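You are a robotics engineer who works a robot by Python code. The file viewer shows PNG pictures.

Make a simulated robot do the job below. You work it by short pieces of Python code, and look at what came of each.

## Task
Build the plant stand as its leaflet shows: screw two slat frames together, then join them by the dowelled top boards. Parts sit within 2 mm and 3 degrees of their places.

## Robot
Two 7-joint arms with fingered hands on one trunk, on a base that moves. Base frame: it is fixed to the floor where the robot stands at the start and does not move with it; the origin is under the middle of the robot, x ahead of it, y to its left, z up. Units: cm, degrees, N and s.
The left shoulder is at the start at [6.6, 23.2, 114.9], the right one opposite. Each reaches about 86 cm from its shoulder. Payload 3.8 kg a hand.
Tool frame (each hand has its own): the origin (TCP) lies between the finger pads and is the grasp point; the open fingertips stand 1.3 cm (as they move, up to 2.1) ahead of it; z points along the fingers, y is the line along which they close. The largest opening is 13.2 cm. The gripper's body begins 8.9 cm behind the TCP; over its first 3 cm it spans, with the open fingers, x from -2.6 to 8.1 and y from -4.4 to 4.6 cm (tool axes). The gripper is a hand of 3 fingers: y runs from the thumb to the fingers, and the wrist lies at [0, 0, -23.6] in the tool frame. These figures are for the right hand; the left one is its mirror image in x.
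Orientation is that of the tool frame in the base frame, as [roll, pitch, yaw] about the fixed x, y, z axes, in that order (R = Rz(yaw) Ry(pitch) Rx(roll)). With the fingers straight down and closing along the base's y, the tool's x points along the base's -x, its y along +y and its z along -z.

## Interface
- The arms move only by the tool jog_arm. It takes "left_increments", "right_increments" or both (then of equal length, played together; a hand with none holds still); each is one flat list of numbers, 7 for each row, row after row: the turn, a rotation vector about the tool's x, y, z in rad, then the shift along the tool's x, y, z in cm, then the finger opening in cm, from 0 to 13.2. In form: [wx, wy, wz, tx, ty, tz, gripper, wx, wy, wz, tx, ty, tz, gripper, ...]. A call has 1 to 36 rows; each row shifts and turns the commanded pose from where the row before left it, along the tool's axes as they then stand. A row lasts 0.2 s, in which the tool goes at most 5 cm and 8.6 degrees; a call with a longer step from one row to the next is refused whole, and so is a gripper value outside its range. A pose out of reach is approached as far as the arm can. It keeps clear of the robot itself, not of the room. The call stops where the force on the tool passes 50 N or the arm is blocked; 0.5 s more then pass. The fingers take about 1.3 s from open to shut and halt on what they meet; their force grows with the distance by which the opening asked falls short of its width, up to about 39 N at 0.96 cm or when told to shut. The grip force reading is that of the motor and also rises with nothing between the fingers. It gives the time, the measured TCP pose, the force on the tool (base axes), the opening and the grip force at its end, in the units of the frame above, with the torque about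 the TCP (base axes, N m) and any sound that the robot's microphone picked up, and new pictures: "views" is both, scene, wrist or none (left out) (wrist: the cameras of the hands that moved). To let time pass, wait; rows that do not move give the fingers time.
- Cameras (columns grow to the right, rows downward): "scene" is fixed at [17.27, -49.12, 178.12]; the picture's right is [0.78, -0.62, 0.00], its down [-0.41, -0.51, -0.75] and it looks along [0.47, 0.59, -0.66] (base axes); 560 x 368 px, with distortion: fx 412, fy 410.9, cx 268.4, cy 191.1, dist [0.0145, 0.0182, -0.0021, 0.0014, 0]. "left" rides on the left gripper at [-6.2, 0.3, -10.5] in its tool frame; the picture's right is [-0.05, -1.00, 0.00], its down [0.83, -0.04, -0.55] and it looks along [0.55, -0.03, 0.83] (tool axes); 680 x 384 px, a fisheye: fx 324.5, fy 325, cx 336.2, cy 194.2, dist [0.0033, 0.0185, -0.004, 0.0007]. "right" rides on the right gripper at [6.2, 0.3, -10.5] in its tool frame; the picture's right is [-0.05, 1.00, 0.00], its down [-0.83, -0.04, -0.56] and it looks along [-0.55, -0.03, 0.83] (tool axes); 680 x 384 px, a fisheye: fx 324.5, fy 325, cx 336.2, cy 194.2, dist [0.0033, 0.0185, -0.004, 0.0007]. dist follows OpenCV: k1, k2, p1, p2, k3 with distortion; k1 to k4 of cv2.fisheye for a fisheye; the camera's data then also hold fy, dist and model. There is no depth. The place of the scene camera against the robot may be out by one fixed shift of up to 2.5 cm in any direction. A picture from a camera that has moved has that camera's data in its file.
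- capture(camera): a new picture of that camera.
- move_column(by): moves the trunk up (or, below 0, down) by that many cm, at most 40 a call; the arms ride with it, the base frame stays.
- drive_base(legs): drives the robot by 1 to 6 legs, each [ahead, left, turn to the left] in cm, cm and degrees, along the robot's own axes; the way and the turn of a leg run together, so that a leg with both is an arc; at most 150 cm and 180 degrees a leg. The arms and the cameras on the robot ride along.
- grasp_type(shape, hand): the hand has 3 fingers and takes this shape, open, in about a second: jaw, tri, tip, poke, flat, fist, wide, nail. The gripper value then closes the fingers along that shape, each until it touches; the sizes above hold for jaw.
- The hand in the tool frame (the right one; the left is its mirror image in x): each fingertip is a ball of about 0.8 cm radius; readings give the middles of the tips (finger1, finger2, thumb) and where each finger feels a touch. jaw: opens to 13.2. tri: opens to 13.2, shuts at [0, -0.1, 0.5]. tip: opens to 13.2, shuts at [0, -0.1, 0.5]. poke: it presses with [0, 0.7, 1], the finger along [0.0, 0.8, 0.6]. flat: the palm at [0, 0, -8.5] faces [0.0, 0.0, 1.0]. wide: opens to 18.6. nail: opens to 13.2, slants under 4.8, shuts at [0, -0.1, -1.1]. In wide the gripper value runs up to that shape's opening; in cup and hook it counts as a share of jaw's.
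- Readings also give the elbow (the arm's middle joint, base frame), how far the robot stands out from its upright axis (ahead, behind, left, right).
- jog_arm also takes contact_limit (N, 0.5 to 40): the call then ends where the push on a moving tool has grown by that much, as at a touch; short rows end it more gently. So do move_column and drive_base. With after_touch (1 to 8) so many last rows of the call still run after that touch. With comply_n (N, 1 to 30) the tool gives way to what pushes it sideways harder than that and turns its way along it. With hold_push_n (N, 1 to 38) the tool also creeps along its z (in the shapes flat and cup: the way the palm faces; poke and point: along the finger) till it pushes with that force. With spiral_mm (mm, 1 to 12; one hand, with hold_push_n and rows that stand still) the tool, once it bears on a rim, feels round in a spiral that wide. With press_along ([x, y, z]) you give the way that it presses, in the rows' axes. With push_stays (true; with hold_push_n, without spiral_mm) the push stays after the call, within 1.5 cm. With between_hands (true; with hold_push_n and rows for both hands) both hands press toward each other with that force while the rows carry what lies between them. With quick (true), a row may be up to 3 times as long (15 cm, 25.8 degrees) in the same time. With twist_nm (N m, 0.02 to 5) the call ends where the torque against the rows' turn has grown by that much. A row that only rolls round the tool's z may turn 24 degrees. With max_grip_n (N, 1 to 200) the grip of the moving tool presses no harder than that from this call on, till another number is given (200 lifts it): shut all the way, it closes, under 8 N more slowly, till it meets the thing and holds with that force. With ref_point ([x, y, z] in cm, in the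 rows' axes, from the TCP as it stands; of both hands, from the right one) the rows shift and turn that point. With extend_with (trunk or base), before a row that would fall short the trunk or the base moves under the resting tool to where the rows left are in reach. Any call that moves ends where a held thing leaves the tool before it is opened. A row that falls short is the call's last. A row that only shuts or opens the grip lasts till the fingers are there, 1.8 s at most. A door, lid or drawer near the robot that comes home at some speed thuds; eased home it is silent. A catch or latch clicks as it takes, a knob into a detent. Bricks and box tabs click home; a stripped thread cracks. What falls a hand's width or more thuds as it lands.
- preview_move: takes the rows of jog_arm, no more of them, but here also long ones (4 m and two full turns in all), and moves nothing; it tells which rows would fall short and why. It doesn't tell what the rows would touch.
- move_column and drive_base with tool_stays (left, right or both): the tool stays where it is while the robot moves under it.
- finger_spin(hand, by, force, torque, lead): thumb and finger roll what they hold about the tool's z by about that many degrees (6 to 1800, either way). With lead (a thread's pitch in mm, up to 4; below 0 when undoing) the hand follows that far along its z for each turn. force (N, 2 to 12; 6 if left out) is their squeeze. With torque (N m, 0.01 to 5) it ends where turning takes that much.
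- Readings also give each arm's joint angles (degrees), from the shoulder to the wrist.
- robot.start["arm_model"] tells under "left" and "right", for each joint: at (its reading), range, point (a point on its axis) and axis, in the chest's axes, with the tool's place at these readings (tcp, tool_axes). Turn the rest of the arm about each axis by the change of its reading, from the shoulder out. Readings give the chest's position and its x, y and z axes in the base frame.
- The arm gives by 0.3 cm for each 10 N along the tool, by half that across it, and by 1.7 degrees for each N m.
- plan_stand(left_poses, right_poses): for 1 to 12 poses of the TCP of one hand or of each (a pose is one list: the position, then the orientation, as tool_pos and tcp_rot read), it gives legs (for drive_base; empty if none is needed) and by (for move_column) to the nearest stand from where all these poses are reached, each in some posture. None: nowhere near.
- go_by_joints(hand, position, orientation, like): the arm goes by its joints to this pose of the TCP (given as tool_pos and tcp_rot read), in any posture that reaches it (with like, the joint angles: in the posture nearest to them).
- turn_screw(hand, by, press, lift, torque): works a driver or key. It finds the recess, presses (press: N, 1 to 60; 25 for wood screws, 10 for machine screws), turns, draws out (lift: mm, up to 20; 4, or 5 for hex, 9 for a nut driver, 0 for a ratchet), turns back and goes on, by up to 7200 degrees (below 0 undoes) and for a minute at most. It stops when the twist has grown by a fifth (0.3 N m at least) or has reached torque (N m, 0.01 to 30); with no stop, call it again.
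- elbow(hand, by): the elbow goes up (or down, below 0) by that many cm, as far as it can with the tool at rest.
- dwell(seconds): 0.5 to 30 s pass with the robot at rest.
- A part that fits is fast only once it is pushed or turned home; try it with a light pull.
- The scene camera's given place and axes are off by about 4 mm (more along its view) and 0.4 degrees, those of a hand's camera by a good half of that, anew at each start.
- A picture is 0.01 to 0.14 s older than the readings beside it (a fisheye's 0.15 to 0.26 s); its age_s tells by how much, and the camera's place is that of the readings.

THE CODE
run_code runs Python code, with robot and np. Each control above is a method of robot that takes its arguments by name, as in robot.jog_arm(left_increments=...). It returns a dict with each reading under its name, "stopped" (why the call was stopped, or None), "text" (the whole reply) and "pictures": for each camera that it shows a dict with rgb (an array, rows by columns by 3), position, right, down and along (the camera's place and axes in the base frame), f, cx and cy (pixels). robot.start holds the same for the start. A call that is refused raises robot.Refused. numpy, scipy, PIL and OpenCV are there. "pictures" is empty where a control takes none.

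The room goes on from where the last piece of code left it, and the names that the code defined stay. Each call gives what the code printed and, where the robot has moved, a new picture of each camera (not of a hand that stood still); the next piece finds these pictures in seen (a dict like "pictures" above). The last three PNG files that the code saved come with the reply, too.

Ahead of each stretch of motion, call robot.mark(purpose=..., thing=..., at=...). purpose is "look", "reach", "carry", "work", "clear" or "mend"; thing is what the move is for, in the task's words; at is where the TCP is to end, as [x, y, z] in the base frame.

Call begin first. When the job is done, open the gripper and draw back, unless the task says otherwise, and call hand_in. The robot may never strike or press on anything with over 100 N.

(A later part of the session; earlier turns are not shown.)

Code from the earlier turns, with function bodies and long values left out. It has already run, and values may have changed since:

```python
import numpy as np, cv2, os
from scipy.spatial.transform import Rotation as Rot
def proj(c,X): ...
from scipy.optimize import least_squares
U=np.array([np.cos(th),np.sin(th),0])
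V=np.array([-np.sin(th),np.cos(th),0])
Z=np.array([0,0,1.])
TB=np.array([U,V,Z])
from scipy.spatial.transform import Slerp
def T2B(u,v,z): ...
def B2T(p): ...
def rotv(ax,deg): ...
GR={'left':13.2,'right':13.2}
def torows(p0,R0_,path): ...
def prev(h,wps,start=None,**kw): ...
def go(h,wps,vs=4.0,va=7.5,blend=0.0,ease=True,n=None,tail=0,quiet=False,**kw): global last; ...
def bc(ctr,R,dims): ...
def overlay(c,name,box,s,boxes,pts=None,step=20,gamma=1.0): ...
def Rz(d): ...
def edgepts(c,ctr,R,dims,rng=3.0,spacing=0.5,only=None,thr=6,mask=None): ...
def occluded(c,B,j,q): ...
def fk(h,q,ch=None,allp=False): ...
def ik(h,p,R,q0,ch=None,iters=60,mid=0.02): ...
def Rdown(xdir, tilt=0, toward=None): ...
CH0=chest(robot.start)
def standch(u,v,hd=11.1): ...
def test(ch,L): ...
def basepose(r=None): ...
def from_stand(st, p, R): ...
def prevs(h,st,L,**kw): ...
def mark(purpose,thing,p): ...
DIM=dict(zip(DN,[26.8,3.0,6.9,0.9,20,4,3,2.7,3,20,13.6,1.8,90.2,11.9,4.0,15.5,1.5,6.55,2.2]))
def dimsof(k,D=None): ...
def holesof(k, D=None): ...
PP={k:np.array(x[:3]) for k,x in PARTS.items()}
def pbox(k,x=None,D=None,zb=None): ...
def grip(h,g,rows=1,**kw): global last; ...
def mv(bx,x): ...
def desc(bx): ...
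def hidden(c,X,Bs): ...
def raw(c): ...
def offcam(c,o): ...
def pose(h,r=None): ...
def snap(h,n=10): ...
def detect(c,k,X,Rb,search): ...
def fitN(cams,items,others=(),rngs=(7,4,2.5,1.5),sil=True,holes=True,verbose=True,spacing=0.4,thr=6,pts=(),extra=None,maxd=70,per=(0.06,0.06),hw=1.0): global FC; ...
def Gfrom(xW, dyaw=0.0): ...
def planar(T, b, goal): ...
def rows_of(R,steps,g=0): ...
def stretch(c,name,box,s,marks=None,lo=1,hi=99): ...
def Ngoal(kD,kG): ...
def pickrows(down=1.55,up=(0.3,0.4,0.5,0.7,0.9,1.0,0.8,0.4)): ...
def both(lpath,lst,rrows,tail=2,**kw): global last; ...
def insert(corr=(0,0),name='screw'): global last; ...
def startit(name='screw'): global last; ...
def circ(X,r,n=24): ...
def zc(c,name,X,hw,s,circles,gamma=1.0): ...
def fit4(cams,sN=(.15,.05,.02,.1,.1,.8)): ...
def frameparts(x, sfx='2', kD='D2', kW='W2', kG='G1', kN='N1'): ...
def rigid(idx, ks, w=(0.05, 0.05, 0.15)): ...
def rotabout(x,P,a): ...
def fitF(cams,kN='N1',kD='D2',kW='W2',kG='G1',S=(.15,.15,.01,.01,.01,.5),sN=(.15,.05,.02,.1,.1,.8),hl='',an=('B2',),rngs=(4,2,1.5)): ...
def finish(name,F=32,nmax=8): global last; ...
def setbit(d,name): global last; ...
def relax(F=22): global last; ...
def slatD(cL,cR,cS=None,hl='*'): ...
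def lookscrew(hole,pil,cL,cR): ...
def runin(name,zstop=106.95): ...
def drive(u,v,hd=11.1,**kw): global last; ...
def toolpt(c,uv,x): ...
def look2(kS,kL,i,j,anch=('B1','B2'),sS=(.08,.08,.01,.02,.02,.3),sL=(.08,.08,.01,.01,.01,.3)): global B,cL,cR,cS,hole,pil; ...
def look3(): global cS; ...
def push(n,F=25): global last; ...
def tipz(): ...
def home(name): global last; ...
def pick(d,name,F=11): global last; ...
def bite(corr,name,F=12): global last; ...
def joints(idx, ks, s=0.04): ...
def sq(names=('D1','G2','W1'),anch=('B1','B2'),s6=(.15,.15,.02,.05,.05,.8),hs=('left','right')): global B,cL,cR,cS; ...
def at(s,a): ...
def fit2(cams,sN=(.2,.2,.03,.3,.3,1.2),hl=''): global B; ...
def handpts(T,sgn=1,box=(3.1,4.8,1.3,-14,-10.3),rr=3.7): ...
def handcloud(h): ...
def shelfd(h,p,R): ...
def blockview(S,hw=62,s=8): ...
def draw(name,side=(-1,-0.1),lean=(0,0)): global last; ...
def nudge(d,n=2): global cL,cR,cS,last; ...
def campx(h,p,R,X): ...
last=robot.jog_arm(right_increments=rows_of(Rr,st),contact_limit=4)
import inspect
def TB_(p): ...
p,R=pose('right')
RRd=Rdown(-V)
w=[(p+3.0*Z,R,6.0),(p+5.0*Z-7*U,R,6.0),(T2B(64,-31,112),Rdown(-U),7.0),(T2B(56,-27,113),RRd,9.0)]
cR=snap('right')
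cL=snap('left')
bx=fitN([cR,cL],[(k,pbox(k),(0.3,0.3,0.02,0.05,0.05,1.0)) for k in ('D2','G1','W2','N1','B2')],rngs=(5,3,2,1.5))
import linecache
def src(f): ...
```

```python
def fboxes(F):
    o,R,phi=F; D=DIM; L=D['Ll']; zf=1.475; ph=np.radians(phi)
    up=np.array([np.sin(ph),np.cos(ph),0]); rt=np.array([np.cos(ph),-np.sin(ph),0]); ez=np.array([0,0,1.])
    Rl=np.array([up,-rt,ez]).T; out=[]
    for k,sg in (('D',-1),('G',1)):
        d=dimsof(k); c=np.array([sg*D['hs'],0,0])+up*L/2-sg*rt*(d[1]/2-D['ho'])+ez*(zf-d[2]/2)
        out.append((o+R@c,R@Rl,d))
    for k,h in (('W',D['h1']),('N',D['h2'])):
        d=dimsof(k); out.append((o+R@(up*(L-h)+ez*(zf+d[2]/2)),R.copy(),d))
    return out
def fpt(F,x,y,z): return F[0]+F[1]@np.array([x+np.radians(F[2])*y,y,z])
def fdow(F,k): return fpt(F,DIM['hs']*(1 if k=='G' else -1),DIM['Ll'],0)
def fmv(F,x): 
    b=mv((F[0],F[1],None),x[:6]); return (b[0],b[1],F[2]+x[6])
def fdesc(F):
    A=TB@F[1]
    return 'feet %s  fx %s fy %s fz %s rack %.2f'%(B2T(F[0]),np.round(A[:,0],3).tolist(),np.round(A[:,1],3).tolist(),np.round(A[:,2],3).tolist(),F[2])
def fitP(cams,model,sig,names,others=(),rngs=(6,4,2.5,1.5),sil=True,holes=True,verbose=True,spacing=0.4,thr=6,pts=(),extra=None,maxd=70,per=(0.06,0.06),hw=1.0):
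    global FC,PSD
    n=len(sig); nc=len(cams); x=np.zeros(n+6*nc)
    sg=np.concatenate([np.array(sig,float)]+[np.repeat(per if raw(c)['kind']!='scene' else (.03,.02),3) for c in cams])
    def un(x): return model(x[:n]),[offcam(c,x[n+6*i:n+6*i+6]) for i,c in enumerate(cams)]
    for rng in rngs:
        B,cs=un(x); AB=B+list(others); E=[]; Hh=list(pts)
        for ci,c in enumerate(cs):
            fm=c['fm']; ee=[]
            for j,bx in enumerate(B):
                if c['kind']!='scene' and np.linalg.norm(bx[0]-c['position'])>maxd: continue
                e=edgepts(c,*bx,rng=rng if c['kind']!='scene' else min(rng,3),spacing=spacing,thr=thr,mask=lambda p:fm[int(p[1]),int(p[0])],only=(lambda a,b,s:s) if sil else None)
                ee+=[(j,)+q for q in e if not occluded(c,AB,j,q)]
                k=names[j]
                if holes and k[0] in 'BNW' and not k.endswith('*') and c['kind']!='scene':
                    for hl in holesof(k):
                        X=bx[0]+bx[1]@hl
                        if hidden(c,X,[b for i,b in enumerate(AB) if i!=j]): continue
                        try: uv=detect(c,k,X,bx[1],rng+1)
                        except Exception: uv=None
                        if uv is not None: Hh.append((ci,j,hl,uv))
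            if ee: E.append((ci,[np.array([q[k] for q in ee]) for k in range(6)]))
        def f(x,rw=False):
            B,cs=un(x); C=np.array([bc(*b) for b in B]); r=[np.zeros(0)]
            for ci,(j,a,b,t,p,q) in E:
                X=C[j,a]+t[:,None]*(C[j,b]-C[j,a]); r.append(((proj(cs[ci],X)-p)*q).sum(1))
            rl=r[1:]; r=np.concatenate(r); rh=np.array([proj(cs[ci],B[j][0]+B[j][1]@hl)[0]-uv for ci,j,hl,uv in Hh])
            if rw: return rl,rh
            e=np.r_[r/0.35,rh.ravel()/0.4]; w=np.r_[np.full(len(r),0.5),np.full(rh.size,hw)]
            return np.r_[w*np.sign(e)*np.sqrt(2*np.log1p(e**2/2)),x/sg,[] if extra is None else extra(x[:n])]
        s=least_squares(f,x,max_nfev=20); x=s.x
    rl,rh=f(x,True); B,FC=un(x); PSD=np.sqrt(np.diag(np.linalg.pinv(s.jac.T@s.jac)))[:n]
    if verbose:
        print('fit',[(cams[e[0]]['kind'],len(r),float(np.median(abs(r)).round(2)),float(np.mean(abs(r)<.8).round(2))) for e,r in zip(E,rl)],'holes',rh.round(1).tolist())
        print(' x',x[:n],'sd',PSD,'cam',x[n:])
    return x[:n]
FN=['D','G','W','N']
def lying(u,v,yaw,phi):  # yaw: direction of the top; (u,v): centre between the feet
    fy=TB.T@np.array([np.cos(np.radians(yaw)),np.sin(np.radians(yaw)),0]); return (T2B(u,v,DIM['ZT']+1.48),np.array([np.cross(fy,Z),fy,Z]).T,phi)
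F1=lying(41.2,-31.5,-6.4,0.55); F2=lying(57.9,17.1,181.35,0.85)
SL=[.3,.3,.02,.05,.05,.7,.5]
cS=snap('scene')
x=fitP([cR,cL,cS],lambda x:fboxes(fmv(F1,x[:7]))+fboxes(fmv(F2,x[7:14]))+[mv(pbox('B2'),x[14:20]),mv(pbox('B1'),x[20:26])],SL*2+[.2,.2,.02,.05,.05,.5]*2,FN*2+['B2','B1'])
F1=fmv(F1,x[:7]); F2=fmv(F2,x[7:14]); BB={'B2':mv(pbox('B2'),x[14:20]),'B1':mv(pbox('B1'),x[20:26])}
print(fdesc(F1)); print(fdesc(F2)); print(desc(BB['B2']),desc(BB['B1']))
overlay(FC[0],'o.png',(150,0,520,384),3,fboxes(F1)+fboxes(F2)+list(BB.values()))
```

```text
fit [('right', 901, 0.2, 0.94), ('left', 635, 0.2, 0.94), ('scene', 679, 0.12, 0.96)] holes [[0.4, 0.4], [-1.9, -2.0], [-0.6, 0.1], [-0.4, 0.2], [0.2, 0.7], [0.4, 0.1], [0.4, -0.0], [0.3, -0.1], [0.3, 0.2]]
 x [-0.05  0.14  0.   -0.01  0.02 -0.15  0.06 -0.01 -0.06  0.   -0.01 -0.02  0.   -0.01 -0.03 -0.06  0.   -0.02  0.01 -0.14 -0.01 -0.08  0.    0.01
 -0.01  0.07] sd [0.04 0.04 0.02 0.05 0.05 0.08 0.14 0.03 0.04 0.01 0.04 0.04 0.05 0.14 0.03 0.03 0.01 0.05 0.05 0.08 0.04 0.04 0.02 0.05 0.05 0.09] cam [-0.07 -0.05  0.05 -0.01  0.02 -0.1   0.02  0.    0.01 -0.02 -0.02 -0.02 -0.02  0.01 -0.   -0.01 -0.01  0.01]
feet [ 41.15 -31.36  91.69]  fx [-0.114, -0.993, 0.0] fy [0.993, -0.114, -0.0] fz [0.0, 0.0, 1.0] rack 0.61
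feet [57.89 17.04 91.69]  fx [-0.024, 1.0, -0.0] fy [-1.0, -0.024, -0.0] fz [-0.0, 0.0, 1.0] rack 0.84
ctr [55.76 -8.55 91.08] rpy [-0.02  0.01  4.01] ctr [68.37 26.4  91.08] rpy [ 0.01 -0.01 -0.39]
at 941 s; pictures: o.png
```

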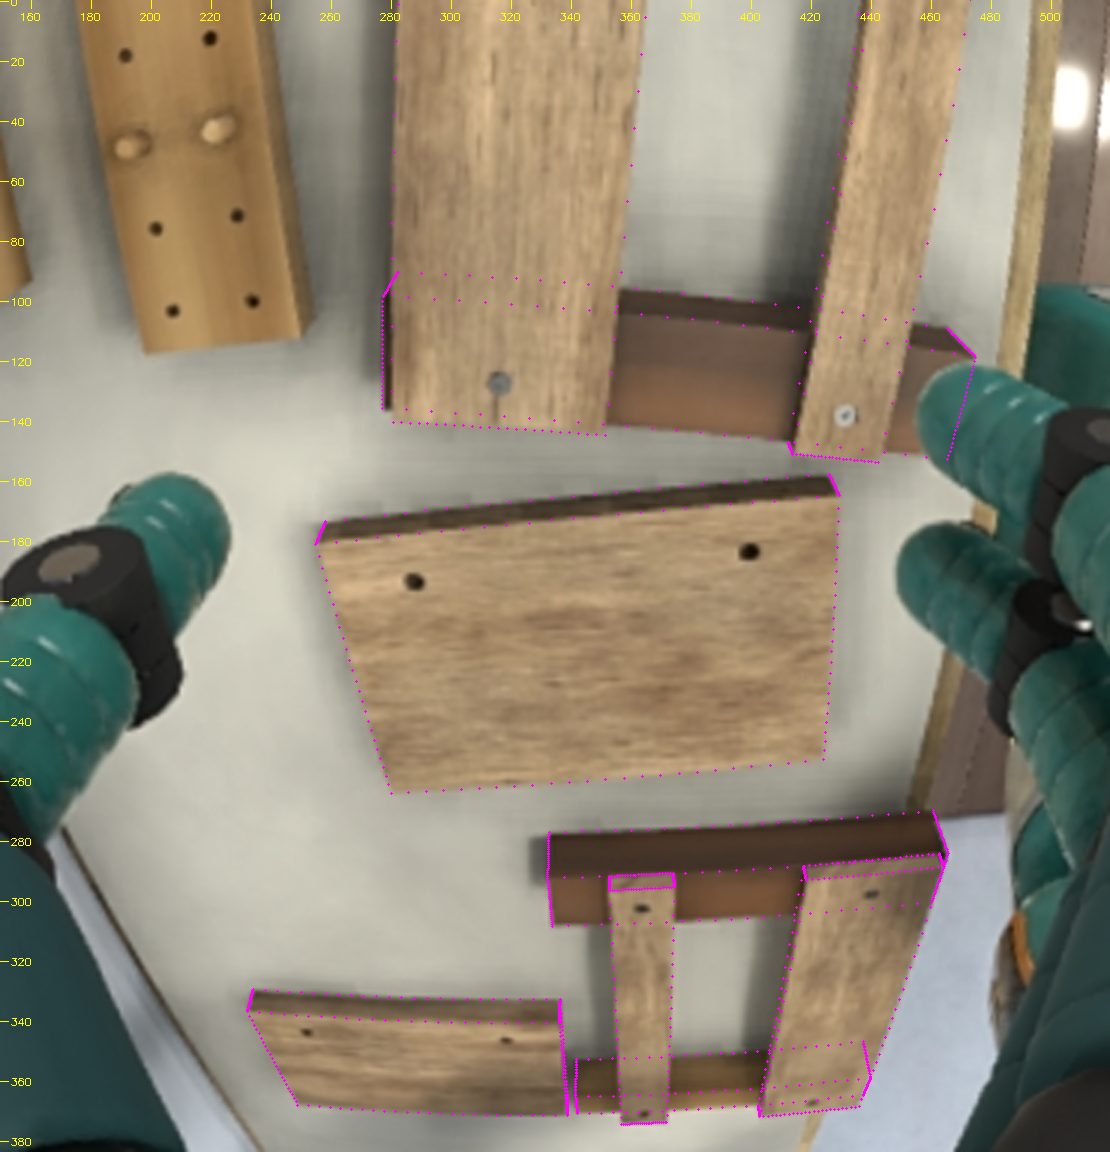

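```python
def Rfrom(z,y):
    z=np.array(z,float); z/=np.linalg.norm(z); y=np.array(y,float); y=y-z*(y@z); y/=np.linalg.norm(y); return np.array([np.cross(y,z),y,z]).T
def pinch2(F,yaw=35,al=13,x=-1.0,y=17.6):
    fx,fy,fz=F[1].T
    z=-fy*np.cos(np.radians(yaw))-fx*np.sin(np.radians(yaw))
    R=rotv(fx,al)@Rfrom(z,fz)
    return fpt(F,x,y,1.475+DIM['ts']/2),R
pg,Rg=pinch2(F2)
print(B2T(pg),TB@Rg)
def raiseF(F,th,uf,dyaw=0,dv=0,lift=0):
    # rotate about the feet's lower edge, which slides to u=uf
    fx,fy,fz=F[1].T; e=F[0]-fz*1.48; Q=Rz(dyaw)@rotv(fx,th); e2=T2B(uf,B2T(e)[1]+dv,B2T(e)[2]+lift)
    return (e2+Q@(F[0]-e),Q@F[1],F[2])
def carryF(F,F_,p,R):
    Q=F_[1]@F[1].T; return F_[0]+Q@(p-F[0]),Q@R
SEQ=[(0,57.9,0,0),(15,56.0,-0.3,0.1),(30,54.6,-0.6,0.2),(45,54.1,-0.9,0.3),(60,54,-1.2,.4),(75,54,-1.35,.5),(90,54,-1.35,.5)]
Ls=[(B2T(pg)+[-5,1.5,1.2],Rg),(B2T(pg),Rg)]
for th,uf,dy,dv in SEQ[1:]:
    Fk=raiseF(F2,th,uf,dy,dv); p,R=carryF(F2,Fk,pg,Rg); Ls.append((B2T(p),R)); print(th,B2T(p),B2T(p-23.6*R[:,2]),round(shelfd('left',p,R),1))
print(fdesc(Fk))
for st in [(-3,5,11.1),(-5,5,11.1),(-4,0,11.1),(-4,12,11.1)]:
    print(st,prevs('left',st,Ls).split('left fingertips')[0])
```

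```text
[40.31 15.88 93.6 ] [[ 0.54  0.22  0.81]
 [ 0.83  0.01 -0.55]
 [-0.13  0.97 -0.18]]
15 [39.89 16.1  98.04] [ 22.57  29.32 107.11] 33.6
30 [ 41.06  16.32 101.95] [ 26.74  29.67 115.13] 28.9
45 [ 44.06  16.52 105.06] [ 33.7   29.98 121.44] 23.0
60 [ 48.14  16.68 107.15] [ 42.44  30.21 125.63] 16.4
75 [ 52.72  16.8  108.09] [ 52.04  30.34 127.41] 9.5
90 [ 57.39  16.8  107.81] [ 61.73  30.34 126.65] 3.0
feet [55.48 17.54 90.21]  fx [-0.0, 1.0, -0.0] fy [-0.0, 0.0, 1.0] fz [1.0, 0.0, 0.0] rack 0.84
(-3, 5, 11.1) left hand would fall short: row 1, 2, 3, 4, 7, 8 (row 1: joint 4 at its end (1 is at the shoulder); short by 6.7 cm and 57.0 degrees; another posture of the arm reaches the last pose; with extend_with the robot looks for a place from which the rows are in reach)

(-5, 5, 11.1) left hand would fall short: row 1, 2, 5, 7, 8 (row 1: joint 4 at its end (1 is at the shoulder); short by 5.7 cm and 47.0 degrees; another posture of the arm reaches the last pose; with extend_with the robot looks for a place from which the rows are in reach)

(-4, 0, 11.1) left hand would fall short: row 1, 7, 8 (row 1: joint 2, 4 at its end (1 is at the shoulder); short by 2.9 cm and 28.0 degrees; another posture of the arm reaches the last pose; with extend_with the robot looks for a place from which the rows are in reach)

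(-4, 12, 11.1) left hand would fall short: row 1, 2, 3, 4, 5, 6, 7, 8 (row 1: joint 4 at its end (1 is at the shoulder); short by 9.1 cm and 64.0 degrees; another posture of the arm reaches the last pose; with extend_with the robot looks for a place from which the rows are in reach)
at 941 s; pictures: scene
```

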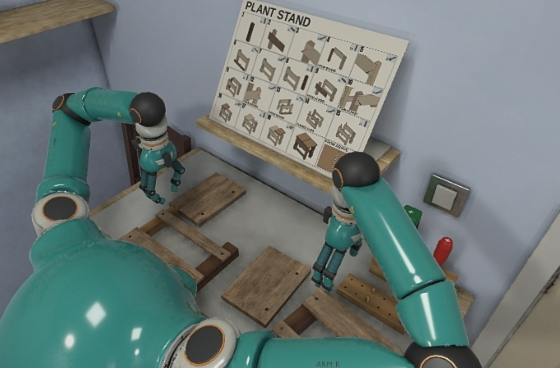

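```python
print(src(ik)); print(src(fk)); print(CH0)
am=robot.start['arm_model']['left']; print(am)
for st in [(-8,5,11.1),(-8,-3,11.1),(-4,-3,11.1),(0,5,11.1)]:
    print(st); test(standch(*st),[('p%d'%i,'left',T,R) for i,(T,R) in enumerate(Ls) if i in (0,1,3,5,7)])
```

```text
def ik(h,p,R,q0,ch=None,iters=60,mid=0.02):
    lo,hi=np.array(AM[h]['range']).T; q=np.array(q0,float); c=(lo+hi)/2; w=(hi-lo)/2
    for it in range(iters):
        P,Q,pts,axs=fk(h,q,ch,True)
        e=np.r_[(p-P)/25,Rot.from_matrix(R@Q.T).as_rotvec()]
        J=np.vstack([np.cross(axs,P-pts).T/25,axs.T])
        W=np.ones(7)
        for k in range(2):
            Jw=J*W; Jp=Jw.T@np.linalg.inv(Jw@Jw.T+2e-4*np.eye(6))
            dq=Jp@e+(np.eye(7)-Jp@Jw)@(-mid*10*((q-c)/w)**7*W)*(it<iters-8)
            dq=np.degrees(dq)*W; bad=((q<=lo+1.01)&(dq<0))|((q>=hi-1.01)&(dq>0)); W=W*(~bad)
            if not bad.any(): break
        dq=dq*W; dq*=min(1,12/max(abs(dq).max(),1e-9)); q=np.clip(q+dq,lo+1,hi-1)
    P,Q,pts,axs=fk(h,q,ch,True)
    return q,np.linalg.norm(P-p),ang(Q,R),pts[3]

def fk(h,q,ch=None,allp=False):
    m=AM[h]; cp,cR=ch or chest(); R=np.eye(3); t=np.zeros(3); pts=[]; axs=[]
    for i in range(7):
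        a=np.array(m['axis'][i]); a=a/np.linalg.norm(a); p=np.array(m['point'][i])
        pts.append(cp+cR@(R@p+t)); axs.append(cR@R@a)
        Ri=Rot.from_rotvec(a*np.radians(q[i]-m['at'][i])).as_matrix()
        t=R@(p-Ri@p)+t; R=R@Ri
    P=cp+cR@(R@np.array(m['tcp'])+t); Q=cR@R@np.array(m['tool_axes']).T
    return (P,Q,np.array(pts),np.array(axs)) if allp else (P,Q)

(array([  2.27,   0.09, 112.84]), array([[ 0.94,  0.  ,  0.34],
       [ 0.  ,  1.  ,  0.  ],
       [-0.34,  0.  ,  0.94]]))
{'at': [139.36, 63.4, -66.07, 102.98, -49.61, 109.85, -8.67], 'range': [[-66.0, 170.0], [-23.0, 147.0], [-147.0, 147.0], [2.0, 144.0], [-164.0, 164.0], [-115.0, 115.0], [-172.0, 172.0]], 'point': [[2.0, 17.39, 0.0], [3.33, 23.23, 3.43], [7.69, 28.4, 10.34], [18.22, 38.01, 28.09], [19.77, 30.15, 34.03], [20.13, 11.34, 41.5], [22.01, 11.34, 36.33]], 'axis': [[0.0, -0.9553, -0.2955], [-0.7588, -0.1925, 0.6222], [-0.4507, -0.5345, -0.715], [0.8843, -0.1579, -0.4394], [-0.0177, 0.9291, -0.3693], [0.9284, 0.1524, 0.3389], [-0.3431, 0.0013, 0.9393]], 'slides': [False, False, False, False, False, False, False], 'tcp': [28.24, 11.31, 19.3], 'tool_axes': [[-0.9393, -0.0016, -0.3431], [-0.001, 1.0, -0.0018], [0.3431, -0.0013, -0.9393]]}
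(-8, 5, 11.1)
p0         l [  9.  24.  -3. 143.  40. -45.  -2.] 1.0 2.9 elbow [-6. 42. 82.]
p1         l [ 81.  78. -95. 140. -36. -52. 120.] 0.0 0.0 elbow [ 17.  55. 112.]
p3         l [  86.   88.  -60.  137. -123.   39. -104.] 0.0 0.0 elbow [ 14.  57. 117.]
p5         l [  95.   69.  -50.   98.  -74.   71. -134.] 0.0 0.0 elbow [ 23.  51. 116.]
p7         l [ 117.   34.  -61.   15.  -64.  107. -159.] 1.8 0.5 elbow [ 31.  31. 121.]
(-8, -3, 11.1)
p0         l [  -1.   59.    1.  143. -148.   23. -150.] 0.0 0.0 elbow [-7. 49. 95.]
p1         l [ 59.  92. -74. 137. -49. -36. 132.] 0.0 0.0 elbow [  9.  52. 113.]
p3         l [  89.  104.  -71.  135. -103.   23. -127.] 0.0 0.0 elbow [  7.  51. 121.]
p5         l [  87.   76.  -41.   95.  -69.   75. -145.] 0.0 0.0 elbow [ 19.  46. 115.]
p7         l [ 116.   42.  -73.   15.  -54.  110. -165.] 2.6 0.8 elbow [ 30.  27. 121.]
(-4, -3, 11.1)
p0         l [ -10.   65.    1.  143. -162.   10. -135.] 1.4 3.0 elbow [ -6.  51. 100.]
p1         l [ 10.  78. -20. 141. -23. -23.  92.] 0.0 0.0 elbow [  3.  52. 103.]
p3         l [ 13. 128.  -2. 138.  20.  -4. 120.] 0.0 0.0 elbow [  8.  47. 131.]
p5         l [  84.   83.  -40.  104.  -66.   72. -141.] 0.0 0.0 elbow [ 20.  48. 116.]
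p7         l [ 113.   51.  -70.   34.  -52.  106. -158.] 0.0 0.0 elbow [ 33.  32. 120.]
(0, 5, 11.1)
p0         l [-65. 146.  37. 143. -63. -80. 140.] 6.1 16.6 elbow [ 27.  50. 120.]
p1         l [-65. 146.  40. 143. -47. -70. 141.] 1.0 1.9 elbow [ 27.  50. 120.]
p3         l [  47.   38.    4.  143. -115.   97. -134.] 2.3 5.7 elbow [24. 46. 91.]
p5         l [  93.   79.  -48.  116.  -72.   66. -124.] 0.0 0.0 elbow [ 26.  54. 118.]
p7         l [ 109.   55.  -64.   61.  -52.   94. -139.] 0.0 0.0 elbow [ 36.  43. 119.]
at 941 s; pictures: none, as the robot has not moved
```

```python
def pinch2(F,yaw=35,al=13,x=-1.0,y=17.6,sg=1):
    fx,fy,fz=F[1].T
    z=-fy*np.cos(np.radians(yaw))-fx*np.sin(np.radians(yaw))
    R=rotv(fx,al)@Rfrom(z,sg*fz)
    return fpt(F,x,y,1.475+DIM['ts']/2),R
def pv(h,st,L): return prevs(h,st,L).split(h+' fingertips')[0].strip()
for sg in (-1,1):
  for yaw in (0,15,30):
    pg,Rg=pinch2(F2,yaw,13,sg=sg)
    for st in [(-12,0,11.1),(-14,5,11.1)]:
        L=[]
        if sg==1: L.append(([st[0]+38,st[1]+18,104],rotv(V,-35)@Rdown(-U)))
        L+=[(B2T(pg)+[-4.5,1,1.0],Rg),(B2T(pg),Rg)]
        for th,uf,dy,dv in SEQ[1:5]:
            p,R=carryF(F2,raiseF(F2,th,uf,dy,dv),pg,Rg); L.append((B2T(p),R))
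        print(sg,yaw,st,pv('left',st,L)[:150])
```

```text
-1 0 (-12, 0, 11.1) left hand would fall short: row 1, 2, 3 (row 1: joint 4 at its end (1 is at the shoulder); short by 17.4 cm and 57.0 degrees; another posture of the a
-1 0 (-14, 5, 11.1) left hand would fall short: row 1, 2, 3 (row 1: joint 4, 6 at its end (1 is at the shoulder); short by 18.2 cm and 54.0 degrees; another posture of th
-1 15 (-12, 0, 11.1) left hand would fall short: row 1, 2, 3, 4 (row 1: joint 4, 6 at its end (1 is at the shoulder); short by 17.4 cm and 59.0 degrees; another posture of
-1 15 (-14, 5, 11.1) left hand would fall short: row 1, 2, 3 (row 1: joint 4, 6 at its end (1 is at the shoulder); short by 18.6 cm and 56.0 degrees; another posture of th
-1 30 (-12, 0, 11.1) left hand would fall short: row 1, 2, 3 (row 1: joint 4, 6 at its end (1 is at the shoulder); short by 17.0 cm and 60.0 degrees; another posture of th
-1 30 (-14, 5, 11.1) left hand would fall short: row 1, 2, 3 (row 1: joint 4, 6 at its end (1 is at the shoulder); short by 18.6 cm and 58.0 degrees; another posture of th
1 0 (-12, 0, 11.1) left hand would fall short: row 1, 2, 3, 4 (row 1: joint 4, 6 at its end (1 is at the shoulder); short by 3.6 cm and 36.0 degrees; another posture of 
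1 0 (-14, 5, 11.1) left hand would fall short: row 1, 2 (row 1: joint 4, 6 at its end (1 is at the shoulder); short by 3.6 cm and 36.0 degrees; another posture of the ar
1 15 (-12, 0, 11.1) left hand would fall short: row 1, 2, 3, 4, 5 (row 1: joint 4, 6 at its end (1 is at the shoulder); short by 3.6 cm and 36.0 degrees; another posture 
1 15 (-14, 5, 11.1) left hand would fall short: row 1, 2, 3, 4 (row 1: joint 4, 6 at its end (1 is at the shoulder); short by 3.6 cm and 36.0 degrees; another posture of 
1 30 (-12, 0, 11.1) left hand would fall short: row 1, 2, 3, 4, 5, 6 (row 1: joint 4, 6 at its end (1 is at the shoulder); short by 3.6 cm and 36.0 degrees; another postu
1 30 (-14, 5, 11.1) left hand would fall short: row 1, 2, 3, 4, 5 (row 1: joint 4, 6 at its end (1 is at the shoulder); short by 3.6 cm and 36.0 degrees; another posture
at 941 s; pictures: scene
```

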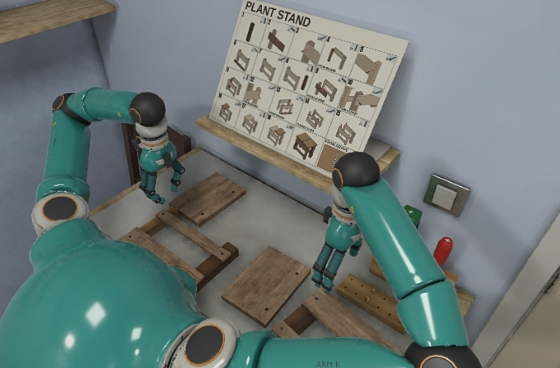

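```python
def wpath(A,B,n=6,bulge=None,d=23.6):
    (p0,R0),(p1,R1)=A,B; w0=p0-d*R0[:,2]; w1=p1-d*R1[:,2]; sl=Slerp([0,1],Rot.from_matrix([R0,R1])); out=[]
    for t in np.linspace(0,1,n+1)[1:]:
        R=sl(t).as_matrix(); w=w0+t*(w1-w0)+(0 if bulge is None else np.sin(np.pi*t)*np.array(bulge)); out.append((w+d*R[:,2],R))
    return out
def to_stand(st,p,R):
    b,Rb=basepose(); b2=T2B(st[0],st[1],0); R2=Rz(st[2]); return b2+R2@Rb.T@(p-b),R2@Rb.T@R
def pvb(h,st,L): return pv(h,st,[(B2T(p),R) for p,R in L])
for sg in (-1,1):
  for yaw in (0,15,30):
    pg,Rg=pinch2(F2,yaw,13,sg=sg)
    for st in [(-12,0,11.1),(-15,3,11.1)]:
        A=to_stand(st,*pose('left')); pre=(pg-4.5*Rg[:,2],Rg)
        if sg==1:
            M=(T2B(st[0]+45,st[1]+20,104),rotv(V,-35)@Rdown(-U)); L=wpath(A,M,4)+wpath(M,pre,4)
        else: L=wpath(A,pre,8)
        L+=[(pg,Rg)]
        for th,uf,dy,dv in SEQ[1:5]: L.append(carryF(F2,raiseF(F2,th,uf,dy,dv),pg,Rg))
        print(sg,yaw,st,pvb('left',st,L)[:150])
```

```text
-1 0 (-12, 0, 11.1) left hand would fall short: row 3, 4, 5, 6, 7, 8, 9, 10 (row 3: joint 4, 6 at its end (1 is at the shoulder); short by 2.9 cm and 7.0 degrees; another
-1 0 (-15, 3, 11.1) left hand would fall short: row 4, 5, 6, 7 (row 4: joint 4, 6 at its end (1 is at the shoulder); short by 2.6 cm and 8.0 degrees; another posture of t
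-1 15 (-12, 0, 11.1) left hand would fall short: row 3, 4, 5, 6, 7, 8, 9, 10 (row 3: joint 4, 6 at its end (1 is at the shoulder); short by 2.9 cm and 7.0 degrees; another
-1 15 (-15, 3, 11.1) left hand would fall short: row 4, 5, 6, 7, 8, 9, 10 (row 4: joint 4, 6 at its end (1 is at the shoulder); short by 3.6 cm and 10.0 degrees; another p
-1 30 (-12, 0, 11.1) left hand would fall short: row 3, 4, 5, 6, 7, 8, 9, 10 (row 3: joint 4, 6 at its end (1 is at the shoulder); short by 1.0 cm and 3.0 degrees; another
-1 30 (-15, 3, 11.1) every row is in reach
1 0 (-12, 0, 11.1) left hand would fall short: row 5, 6, 7, 8, 9 (row 5: joint 4, 6 at its end (1 is at the shoulder); short by 0.4 cm and 3.0 degrees; another posture o
1 0 (-15, 3, 11.1) every row is in reach
1 15 (-12, 0, 11.1) left hand would fall short: row 5, 6, 7, 8, 9, 10 (row 5: joint 4, 6 at its end (1 is at the shoulder); short by 0.4 cm and 3.0 degrees; another postu
1 15 (-15, 3, 11.1) left hand would fall short: row 7, 8, 9, 10 (row 7: joint 4, 5 at its end (1 is at the shoulder); short by 3.4 cm and 26.0 degrees; another posture of
1 30 (-12, 0, 11.1) left hand would fall short: row 6, 7, 8 (row 6: joint 4, 6 at its end (1 is at the shoulder); short by 1.9 cm and 21.0 degrees; another posture of the
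1 30 (-15, 3, 11.1) left hand would fall short: row 7, 8 (row 7: joint 5 at its end (1 is at the shoulder); short by 1.7 cm and 14.0 degrees; another posture of the arm r
at 941 s; pictures: scene
```

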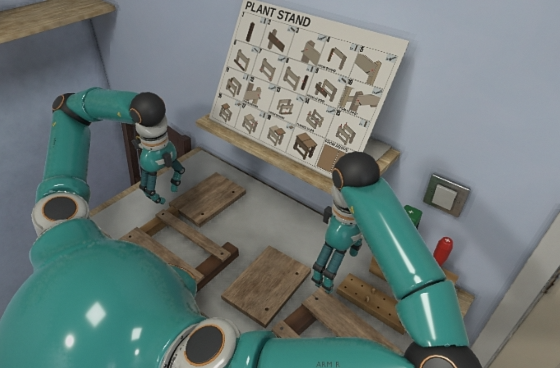

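```python
for sg in (-1,1):
  for yaw in (0,15,30):
    pg,Rg=pinch2(F2,yaw,13,sg=sg)
    for st in [(-19,0,11.1),(-19,8,11.1),(-22,3,11.1)]:
        A=to_stand(st,*pose('left')); pre=(pg-4.5*Rg[:,2],Rg)
        if sg==1:
            M=(T2B(st[0]+49,st[1]+18,104),rotv(V,-35)@Rdown(-U)); L=wpath(A,M,4)+wpath(M,pre,4)
        else: L=wpath(A,pre,8,bulge=3*U)
        L+=[(pg,Rg)]
        for th,uf,dy,dv in SEQ[1:4]: L.append(carryF(F2,raiseF(F2,th,uf,dy,dv),pg,Rg))
        print(sg,yaw,st,pvb('left',st,L)[:130])
```

```text
-1 0 (-19, 0, 11.1) left hand would fall short: row 8, 9 (row 8: joint 3, 5 at its end (1 is at the shoulder); short by 0.7 cm and 10.0 degrees; anoth
-1 0 (-19, 8, 11.1) every row is in reach
-1 0 (-22, 3, 11.1) every row is in reach
-1 15 (-19, 0, 11.1) left hand would fall short: row 7, 8, 9, 10 (row 7: joint 5 at its end (1 is at the shoulder); short by 0.6 cm and 5.0 degrees; an
-1 15 (-19, 8, 11.1) left hand would fall short: row 7, 8, 9, 10 (row 7: joint 5 at its end (1 is at the shoulder); short by 1.3 cm and 7.0 degrees; an
-1 15 (-22, 3, 11.1) left hand would fall short: row 7, 8, 9, 10 (row 7: joint 5 at its end (1 is at the shoulder); short by 0.9 cm and 5.0 degrees; an
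-1 30 (-19, 0, 11.1) every row is in reach
-1 30 (-19, 8, 11.1) every row is in reach
-1 30 (-22, 3, 11.1) every row is in reach
1 0 (-19, 0, 11.1) left hand would fall short: row 8, 9 (row 8: joint 3, 5 at its end (1 is at the shoulder); short by 1.2 cm and 8.0 degrees; anothe
1 0 (-19, 8, 11.1) every row is in reach
1 0 (-22, 3, 11.1) every row is in reach
1 15 (-19, 0, 11.1) left hand would fall short: row 7, 8, 9, 10 (row 7: joint 5 at its end (1 is at the shoulder); short by 1.4 cm and 13.0 degrees; a
1 15 (-19, 8, 11.1) left hand would fall short: row 7, 8, 9, 10 (row 7: joint 3, 5 at its end (1 is at the shoulder); short by 0.8 cm and 6.0 degrees;
1 15 (-22, 3, 11.1) left hand would fall short: row 7, 8, 9, 10 (row 7: joint 5 at its end (1 is at the shoulder); short by 1.5 cm and 12.0 degrees; a
1 30 (-19, 0, 11.1) every row is in reach
1 30 (-19, 8, 11.1) left hand would fall short: row 7, 8, 9, 10 (row 7: joint 5 at its end (1 is at the shoulder); short by 2.5 cm and 17.0 degrees; a
1 30 (-22, 3, 11.1) every row is in reach
at 941 s; pictures: scene
```

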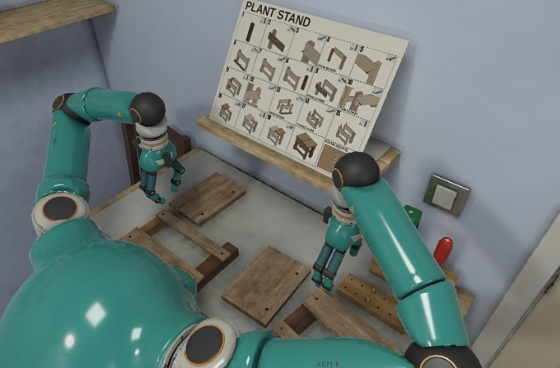

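```python
import re
def short(t):
    if t.startswith('every'): return 'ok'
    m=re.search(r'row ([\d, ]+) \(row \d+: (.*?)(?: at its end|;)',t); s=re.search(r'short by ([\d.]+) cm and ([\d.]+)',t)
    return (m.group(1).replace(' ','')+'|'+m.group(2).replace('joint ','J')[:28]+'|'+(s.group(1)+'/'+s.group(2) if s else '')) if m else t[:80]
PL0=pose('left')
def prevq(h,P0,st,L):
    rows=torows(*P0,[(*from_stand(st,p,R),GR[h]) for p,R in L]); return short(robot.preview_move(**{h+'_increments':rows})['text'])
for yaw in (25,32,40):
    pg,Rg=pinch2(F2,yaw,13,sg=1)
    for st in [(-16,-8,11.1),(-16,-2,11.1),(-19,-8,11.1),(-19,-2,11.1),(-22,-2,11.1)]:
        A=to_stand(st,*PL0); pre=(pg-4.5*Rg[:,2],Rg)
        M=(T2B(st[0]+49,st[1]+22,104),rotv(V,-35)@Rdown(-U)); L=wpath(A,M,5)+wpath(M,pre,8)+[(pg,Rg)]
        for th in range(5,51,5): L.append(carryF(F2,raiseF(F2,th,np.interp(th,[0,15,30,45],[57.9,56,54.6,54.1])),pg,Rg))
        print(yaw,st,prevq('left',PL0,st,L))
```

```text
25 (-16, -8, 11.1) ok
25 (-16, -2, 11.1) ok
25 (-19, -8, 11.1) ok
25 (-19, -2, 11.1) ok
25 (-22, -2, 11.1) ok
32 (-16, -8, 11.1) ok
32 (-16, -2, 11.1) ok
32 (-19, -8, 11.1) ok
32 (-19, -2, 11.1) ok
32 (-22, -2, 11.1) ok
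40 (-16, -8, 11.1) 21,22,23,24|J3, 5|1.3/5.0
40 (-16, -2, 11.1) ok
40 (-19, -8, 11.1) 22,23,24|J3, 5|1.4/5.0
40 (-19, -2, 11.1) ok
40 (-22, -2, 11.1) ok
at 941 s; pictures: scene
```

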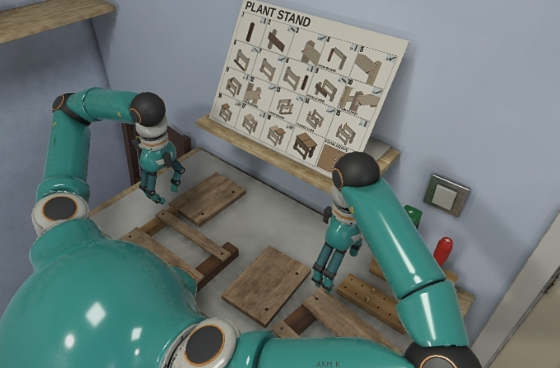

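```python
pg,Rg=pinch2(F2,30,13,sg=1)
mark('reach','slat frame',pg)
drive(-18,-2)
st=(*B2T(basepose()[0])[:2],last['robot x, y, heading'][2])
A=pose('left'); pre=(pg-5.0*Rg[:,2]+0.0*Z,Rg)
pre=(pg-4.2*U+1.0*V+0.15*Z,Rg)
M=(T2B(st[0]+48,st[1]+22,104),rotv(V,-35)@Rdown(-U)); L=wpath(A,M,5)+wpath(M,pre,8)
for p,R in L: print(B2T(p),B2T(p-23.6*R[:,2]))
L2=[(pg,Rg)]+[carryF(F2,raiseF(F2,th,np.interp(th,[0,15,30,45],[57.9,56,54.6,54.1])),pg,Rg) for th in range(5,51,5)]
print(prevq('left',A,st,L+L2))
```

```text
base [-17.81  -1.57   0.  ] 11.0 
left T [ 12.35  18.21 109.31] rot [-179.7, 0.5, -79.3] F [0.2, -0.1, 0.1] w 2.82 gf 0.0 J [106.2, 79.6, -43.2, 133.5, -55.2, 105.9, 86.4]
right T [ 17.82 -28.77 112.83] rot [-179.5, 0.0, -78.8] F [0.0, 0.5, 0.6] w 8.92 gf 0.0 J [119.1, 91.5, -62.9, 119.3, -57.7, 106.1, 60.9]
[ 15.83  20.45 107.71] [ 13.15  18.41 131.06]
[ 19.65  21.89 106.4 ] [ 14.03  18.92 129.13]
[ 23.53  22.34 105.43] [ 14.9   19.42 127.2 ]
[ 27.14  21.82 104.67] [ 15.78  19.92 125.27]
[ 30.19  20.43 104.  ] [ 16.66  20.43 123.33]
[ 32.35  21.67 102.66] [ 16.57  21.4  120.21]
[ 34.26  22.32 101.58] [ 16.47  22.37 117.08]
[ 35.83  22.4  100.63] [ 16.38  23.35 113.96]
[36.96 21.96 99.69] [ 16.29  24.32 110.84]
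[37.58 21.07 98.65] [ 16.2   25.29 107.71]
[37.64 19.84 97.38] [ 16.11  26.26 104.59]
[37.14 18.4  95.77] [ 16.01  27.24 101.46]
[36.11 16.88 93.75] [15.92 28.21 98.34]
ok
at 944 s; pictures: scene, right, left
```

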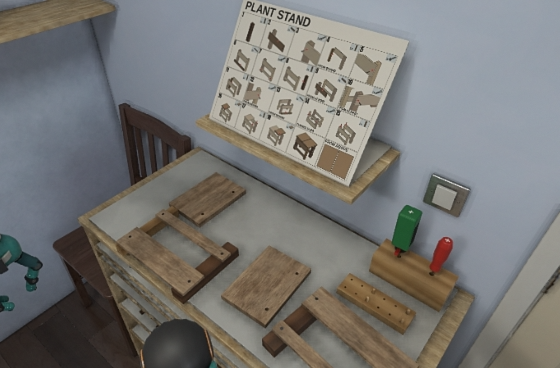

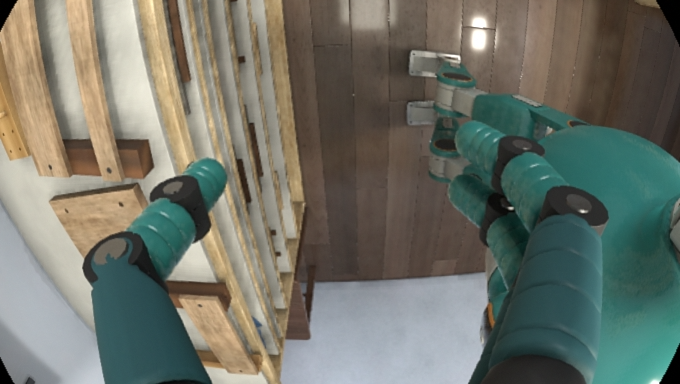

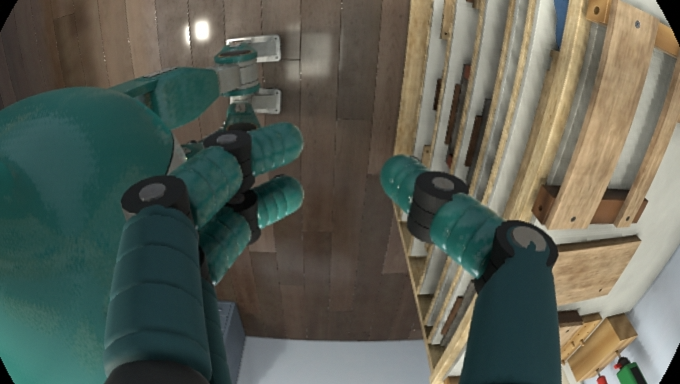

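```python
cS0=snap('scene')
pre=(pg-4.5*U+1.0*V+0.1*Z,Rg)
M=(T2B(st[0]+47.5,st[1]+22,104),rotv(V,-35)@Rdown(-U)); L=wpath(A,M,5)+wpath(M,pre,8,bulge=-1.5*U)
t=prevq('left',A,st,L+L2); print(t)
if t=='ok':
    r=go('left',[(p,R,3.0) for p,R in L],blend=1.0,tail=2)
    cL=snap('left'); cR=snap('right'); cS=snap('scene')
    x=fitP([cL,cR,cS],lambda x:fboxes(fmv(F2,x)),[.1,.1,.02,.05,.05,.3,.1],FN)
    overlay(FC[0],'o.png',(0,0,680,384),2,fboxes(fmv(F2,x)))
```

```text
ok
left T [35.86 16.95 93.72] rot [101.4, 6.5, 73.1] F [-1.1, -0.5, 0.5] w 2.82 gf 0.1 J [22.8, 57.6, -14.9, 129.4, -162.5, 29.6, -134.6]
  err [ 0.04  0.04 -0.  ] 0.17 t 950.2
fit [('left', 215, 0.2, 0.93), ('right', 148, 0.13, 0.99), ('scene', 393, 0.12, 0.9)] holes []
 x [-0.03  0.01 -0.01  0.03 -0.04 -0.04 -0.03] sd [0.04 0.04 0.02 0.04 0.04 0.08 0.08] cam [-0.12 -0.02  0.1   0.01  0.   -0.04 -0.03  0.01 -0.01 -0.01 -0.02 -0.   -0.02  0.02 -0.02 -0.02 -0.02 -0.  ]
at 950 s; pictures: scene, left, o.png
```

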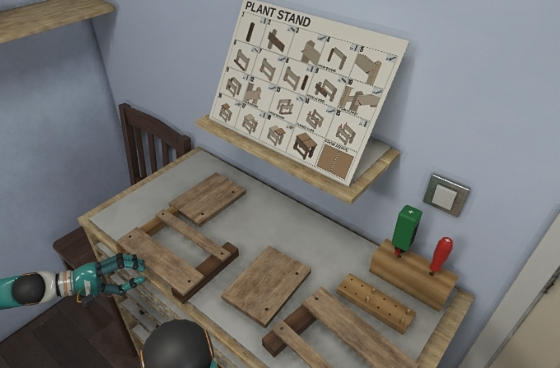

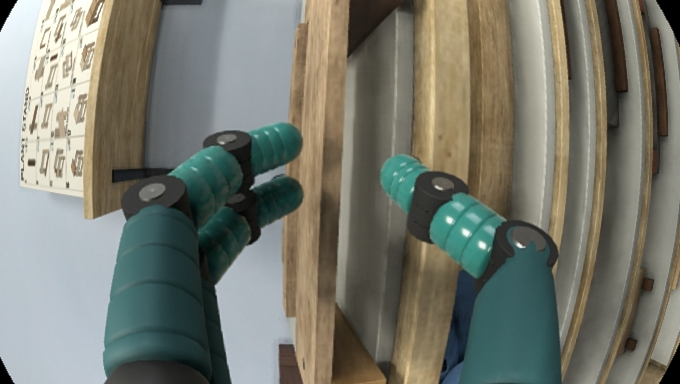

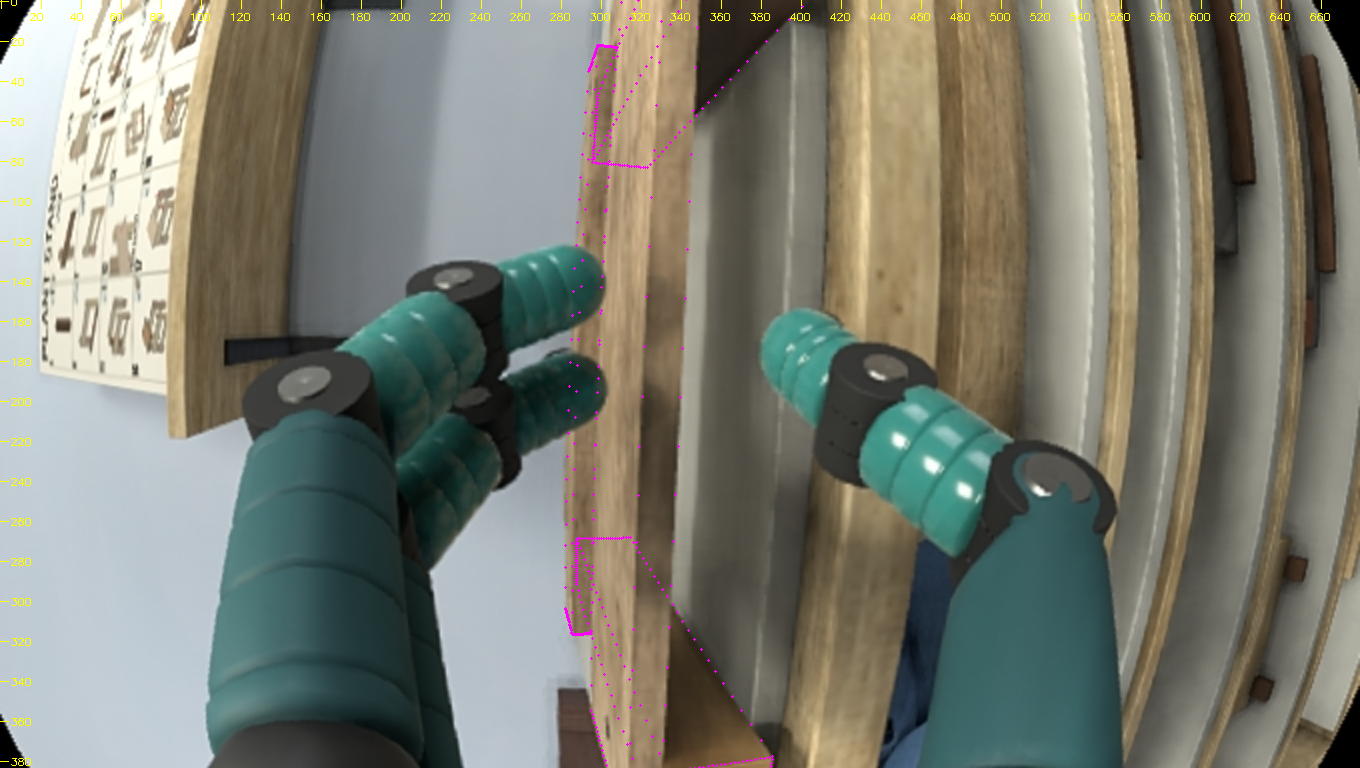

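```python
F2=fmv(F2,x)
pg,Rg=pinch2(F2,30,13,sg=1)
A=pose('left'); st=(*B2T(basepose()[0])[:2],last['robot x, y, heading'][2])
def ufof(th): return np.interp(th,[0,15,30,45,60],[57.9,56,54.6,54.1,54.0])
L2=[((A[0]+pg)/2,Rg),(pg,Rg)]+[carryF(F2,raiseF(F2,th,ufof(th),-1.33*min(th/60,1),0.5*min(th/60,1)),pg,Rg) for th in range(3,61,3)]
print(prevq('left',A,st,L2))
print(last['left_elbow'],B2T(np.array(last['left_elbow'])))
```

```text
ok
[-15.42, 46.16, 93.61] [-6.24 48.27 93.61]
at 950 s; pictures: scene
```

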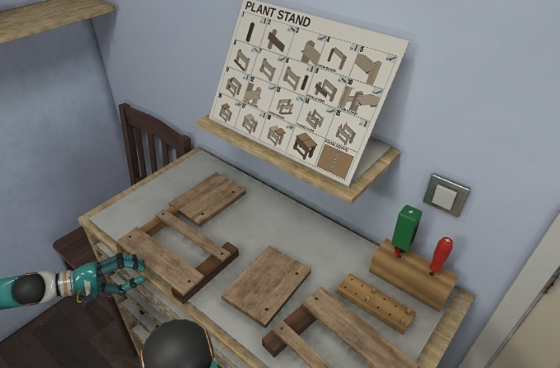

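```python
r=go('left',[(pg+0.05*Z-1.5*U+0.3*V,Rg,2.6),(pg+0.05*Z,Rg,2.2)],vs=1.2,tail=1,contact_limit=4)
if not r['stopped']:
    grip('left',0,rows=2,max_grip_n=200)
    print(B2T(pose('left')[0]),last['left_wrist_torque'])
    cL=snap('left'); cR=snap('right'); cS=snap('scene')
    x=fitP([cL,cR,cS],lambda x:fboxes(fmv(F2,x)),[.2,.2,.1,.3,.5,.5,.05],FN)
    overlay(FC[0],'o.png',(0,0,680,384),2,fboxes(fmv(F2,x)))
```

```text
left T [40.23 15.84 93.54] rot [101.4, 6.6, 73.1] F [-0.4, -0.3, 0.1] w 2.3 gf 0.1 J [30.7, 53.0, -17.3, 121.3, -156.8, 30.2, -141.9]
  err [-0.01 -0.09 -0.16] 0.35 t 952.5
left grip 0.68 39.4 F [-0.5, 0.4, 1.6] tips [[-1.21, 0.85, 0.36], [1.2, 0.99, 0.56], [0.02, -1.09, 0.34]] 
left_touch: [[-1.1, 0.35, 0.54], [1.21, 0.63, 0.54], [-0.07, -0.6, 0.22]]
stops so far: 1, the hardest at 83 N
[40.4  15.86 93.64] [0.03, -0.18, 0.03]
fit [('left', 171, 0.28, 0.89), ('right', 140, 0.11, 1.0), ('scene', 386, 0.14, 0.91)] holes []
 x [-0.    0.06  0.04 -0.06 -0.29 -0.19 -0.01] sd [0.04 0.05 0.05 0.06 0.08 0.08 0.05] cam [-0.03 -0.03  0.08  0.03  0.02  0.02  0.01 -0.04  0.02  0.05  0.02  0.01 -0.02  0.   -0.01 -0.   -0.02 -0.  ]
at 954 s; pictures: scene, left, o.png
```

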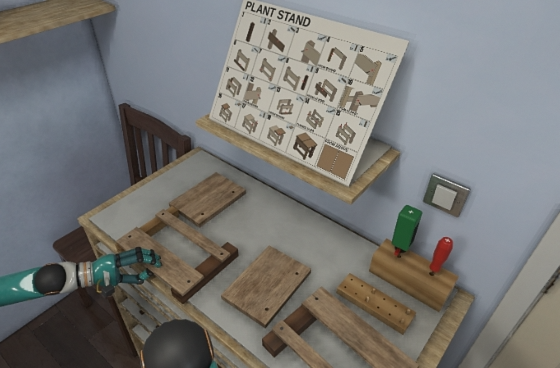

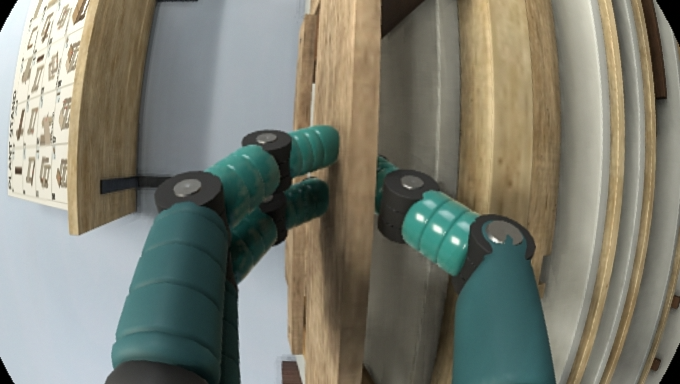

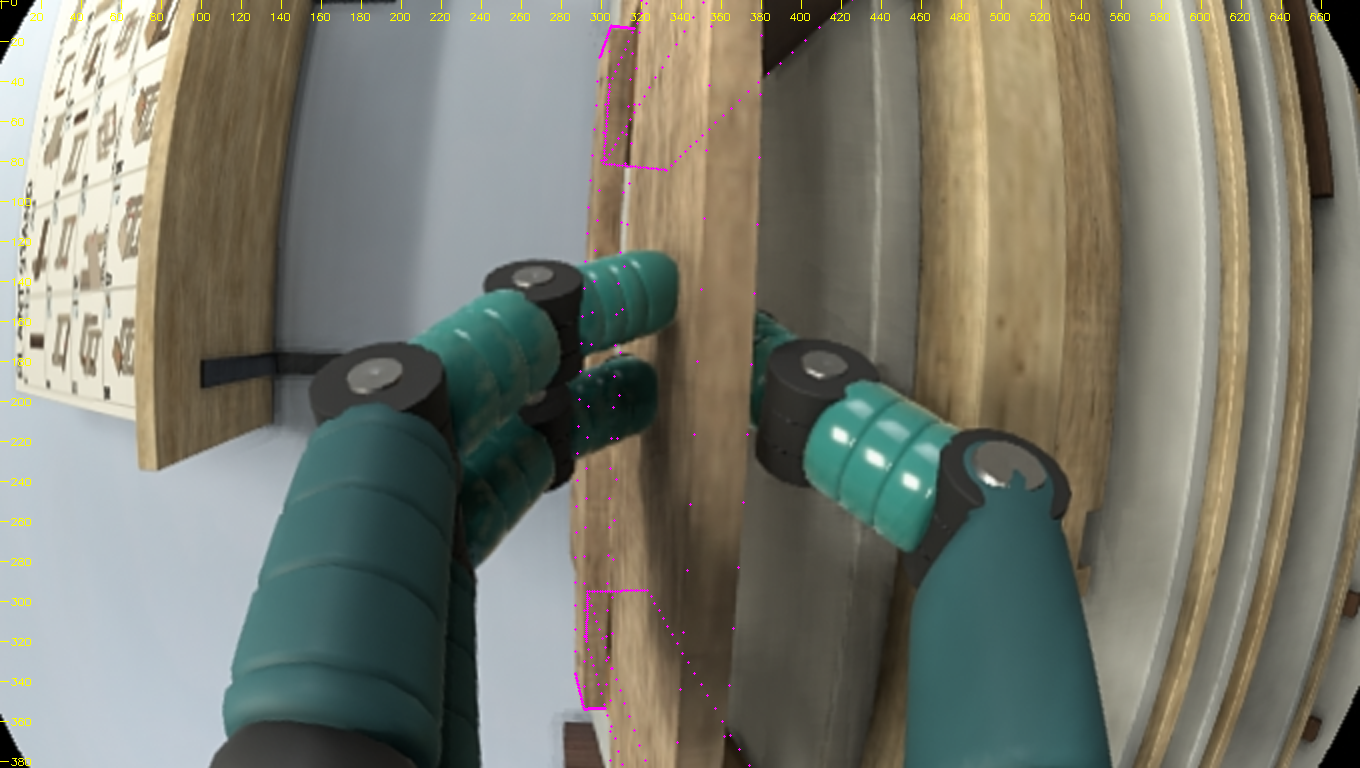

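```python
A=pose('left'); F2a=F2
def F2at(th): return raiseF(F2a,th,ufof(th),-1.15*min(th/60,1),0.5*min(th/60,1))
Lr=[carryF(F2a,F2at(th),*A) for th in range(5,51,5)]
pfin=carryF(F2a,F2at(90),*A)[0]
mark('carry','slat frame',pfin)
t=prevq('left',A,st,Lr); print(t)
if t=='ok':
    r=go('left',[(p,R,0) for p,R in Lr],vs=2.0,va=4.0,tail=2)
    print(last['left_wrist_torque'],last['left_touch'])
    Fk=F2at(50)
    cL=snap('left'); cR=snap('right'); cS=snap('scene')
    overlay(cS,'o2.png',(60,140,280,330),5,fboxes(Fk))
    overlay(cL,'o.png',(0,0,680,384),2,fboxes(Fk))
```

```text
ok
left T [ 45.5   16.64 105.7 ] rot [149.6, 26.4, 86.9] F [2.0, 0.3, 0.5] w 0.69 gf 39.4 J [82.0, 61.4, -28.5, 88.0, -92.3, 80.3, -146.6]
  err [-0.01 -0.04 -0.09] 0.5 t 957.9
[0.07, -0.2, -0.08] [[-1.09, 0.36, 0.49], [1.19, 0.61, 0.64], [-0.05, -0.68, 0.11]]
at 958 s; pictures: scene, left, o2.png, o.png
```

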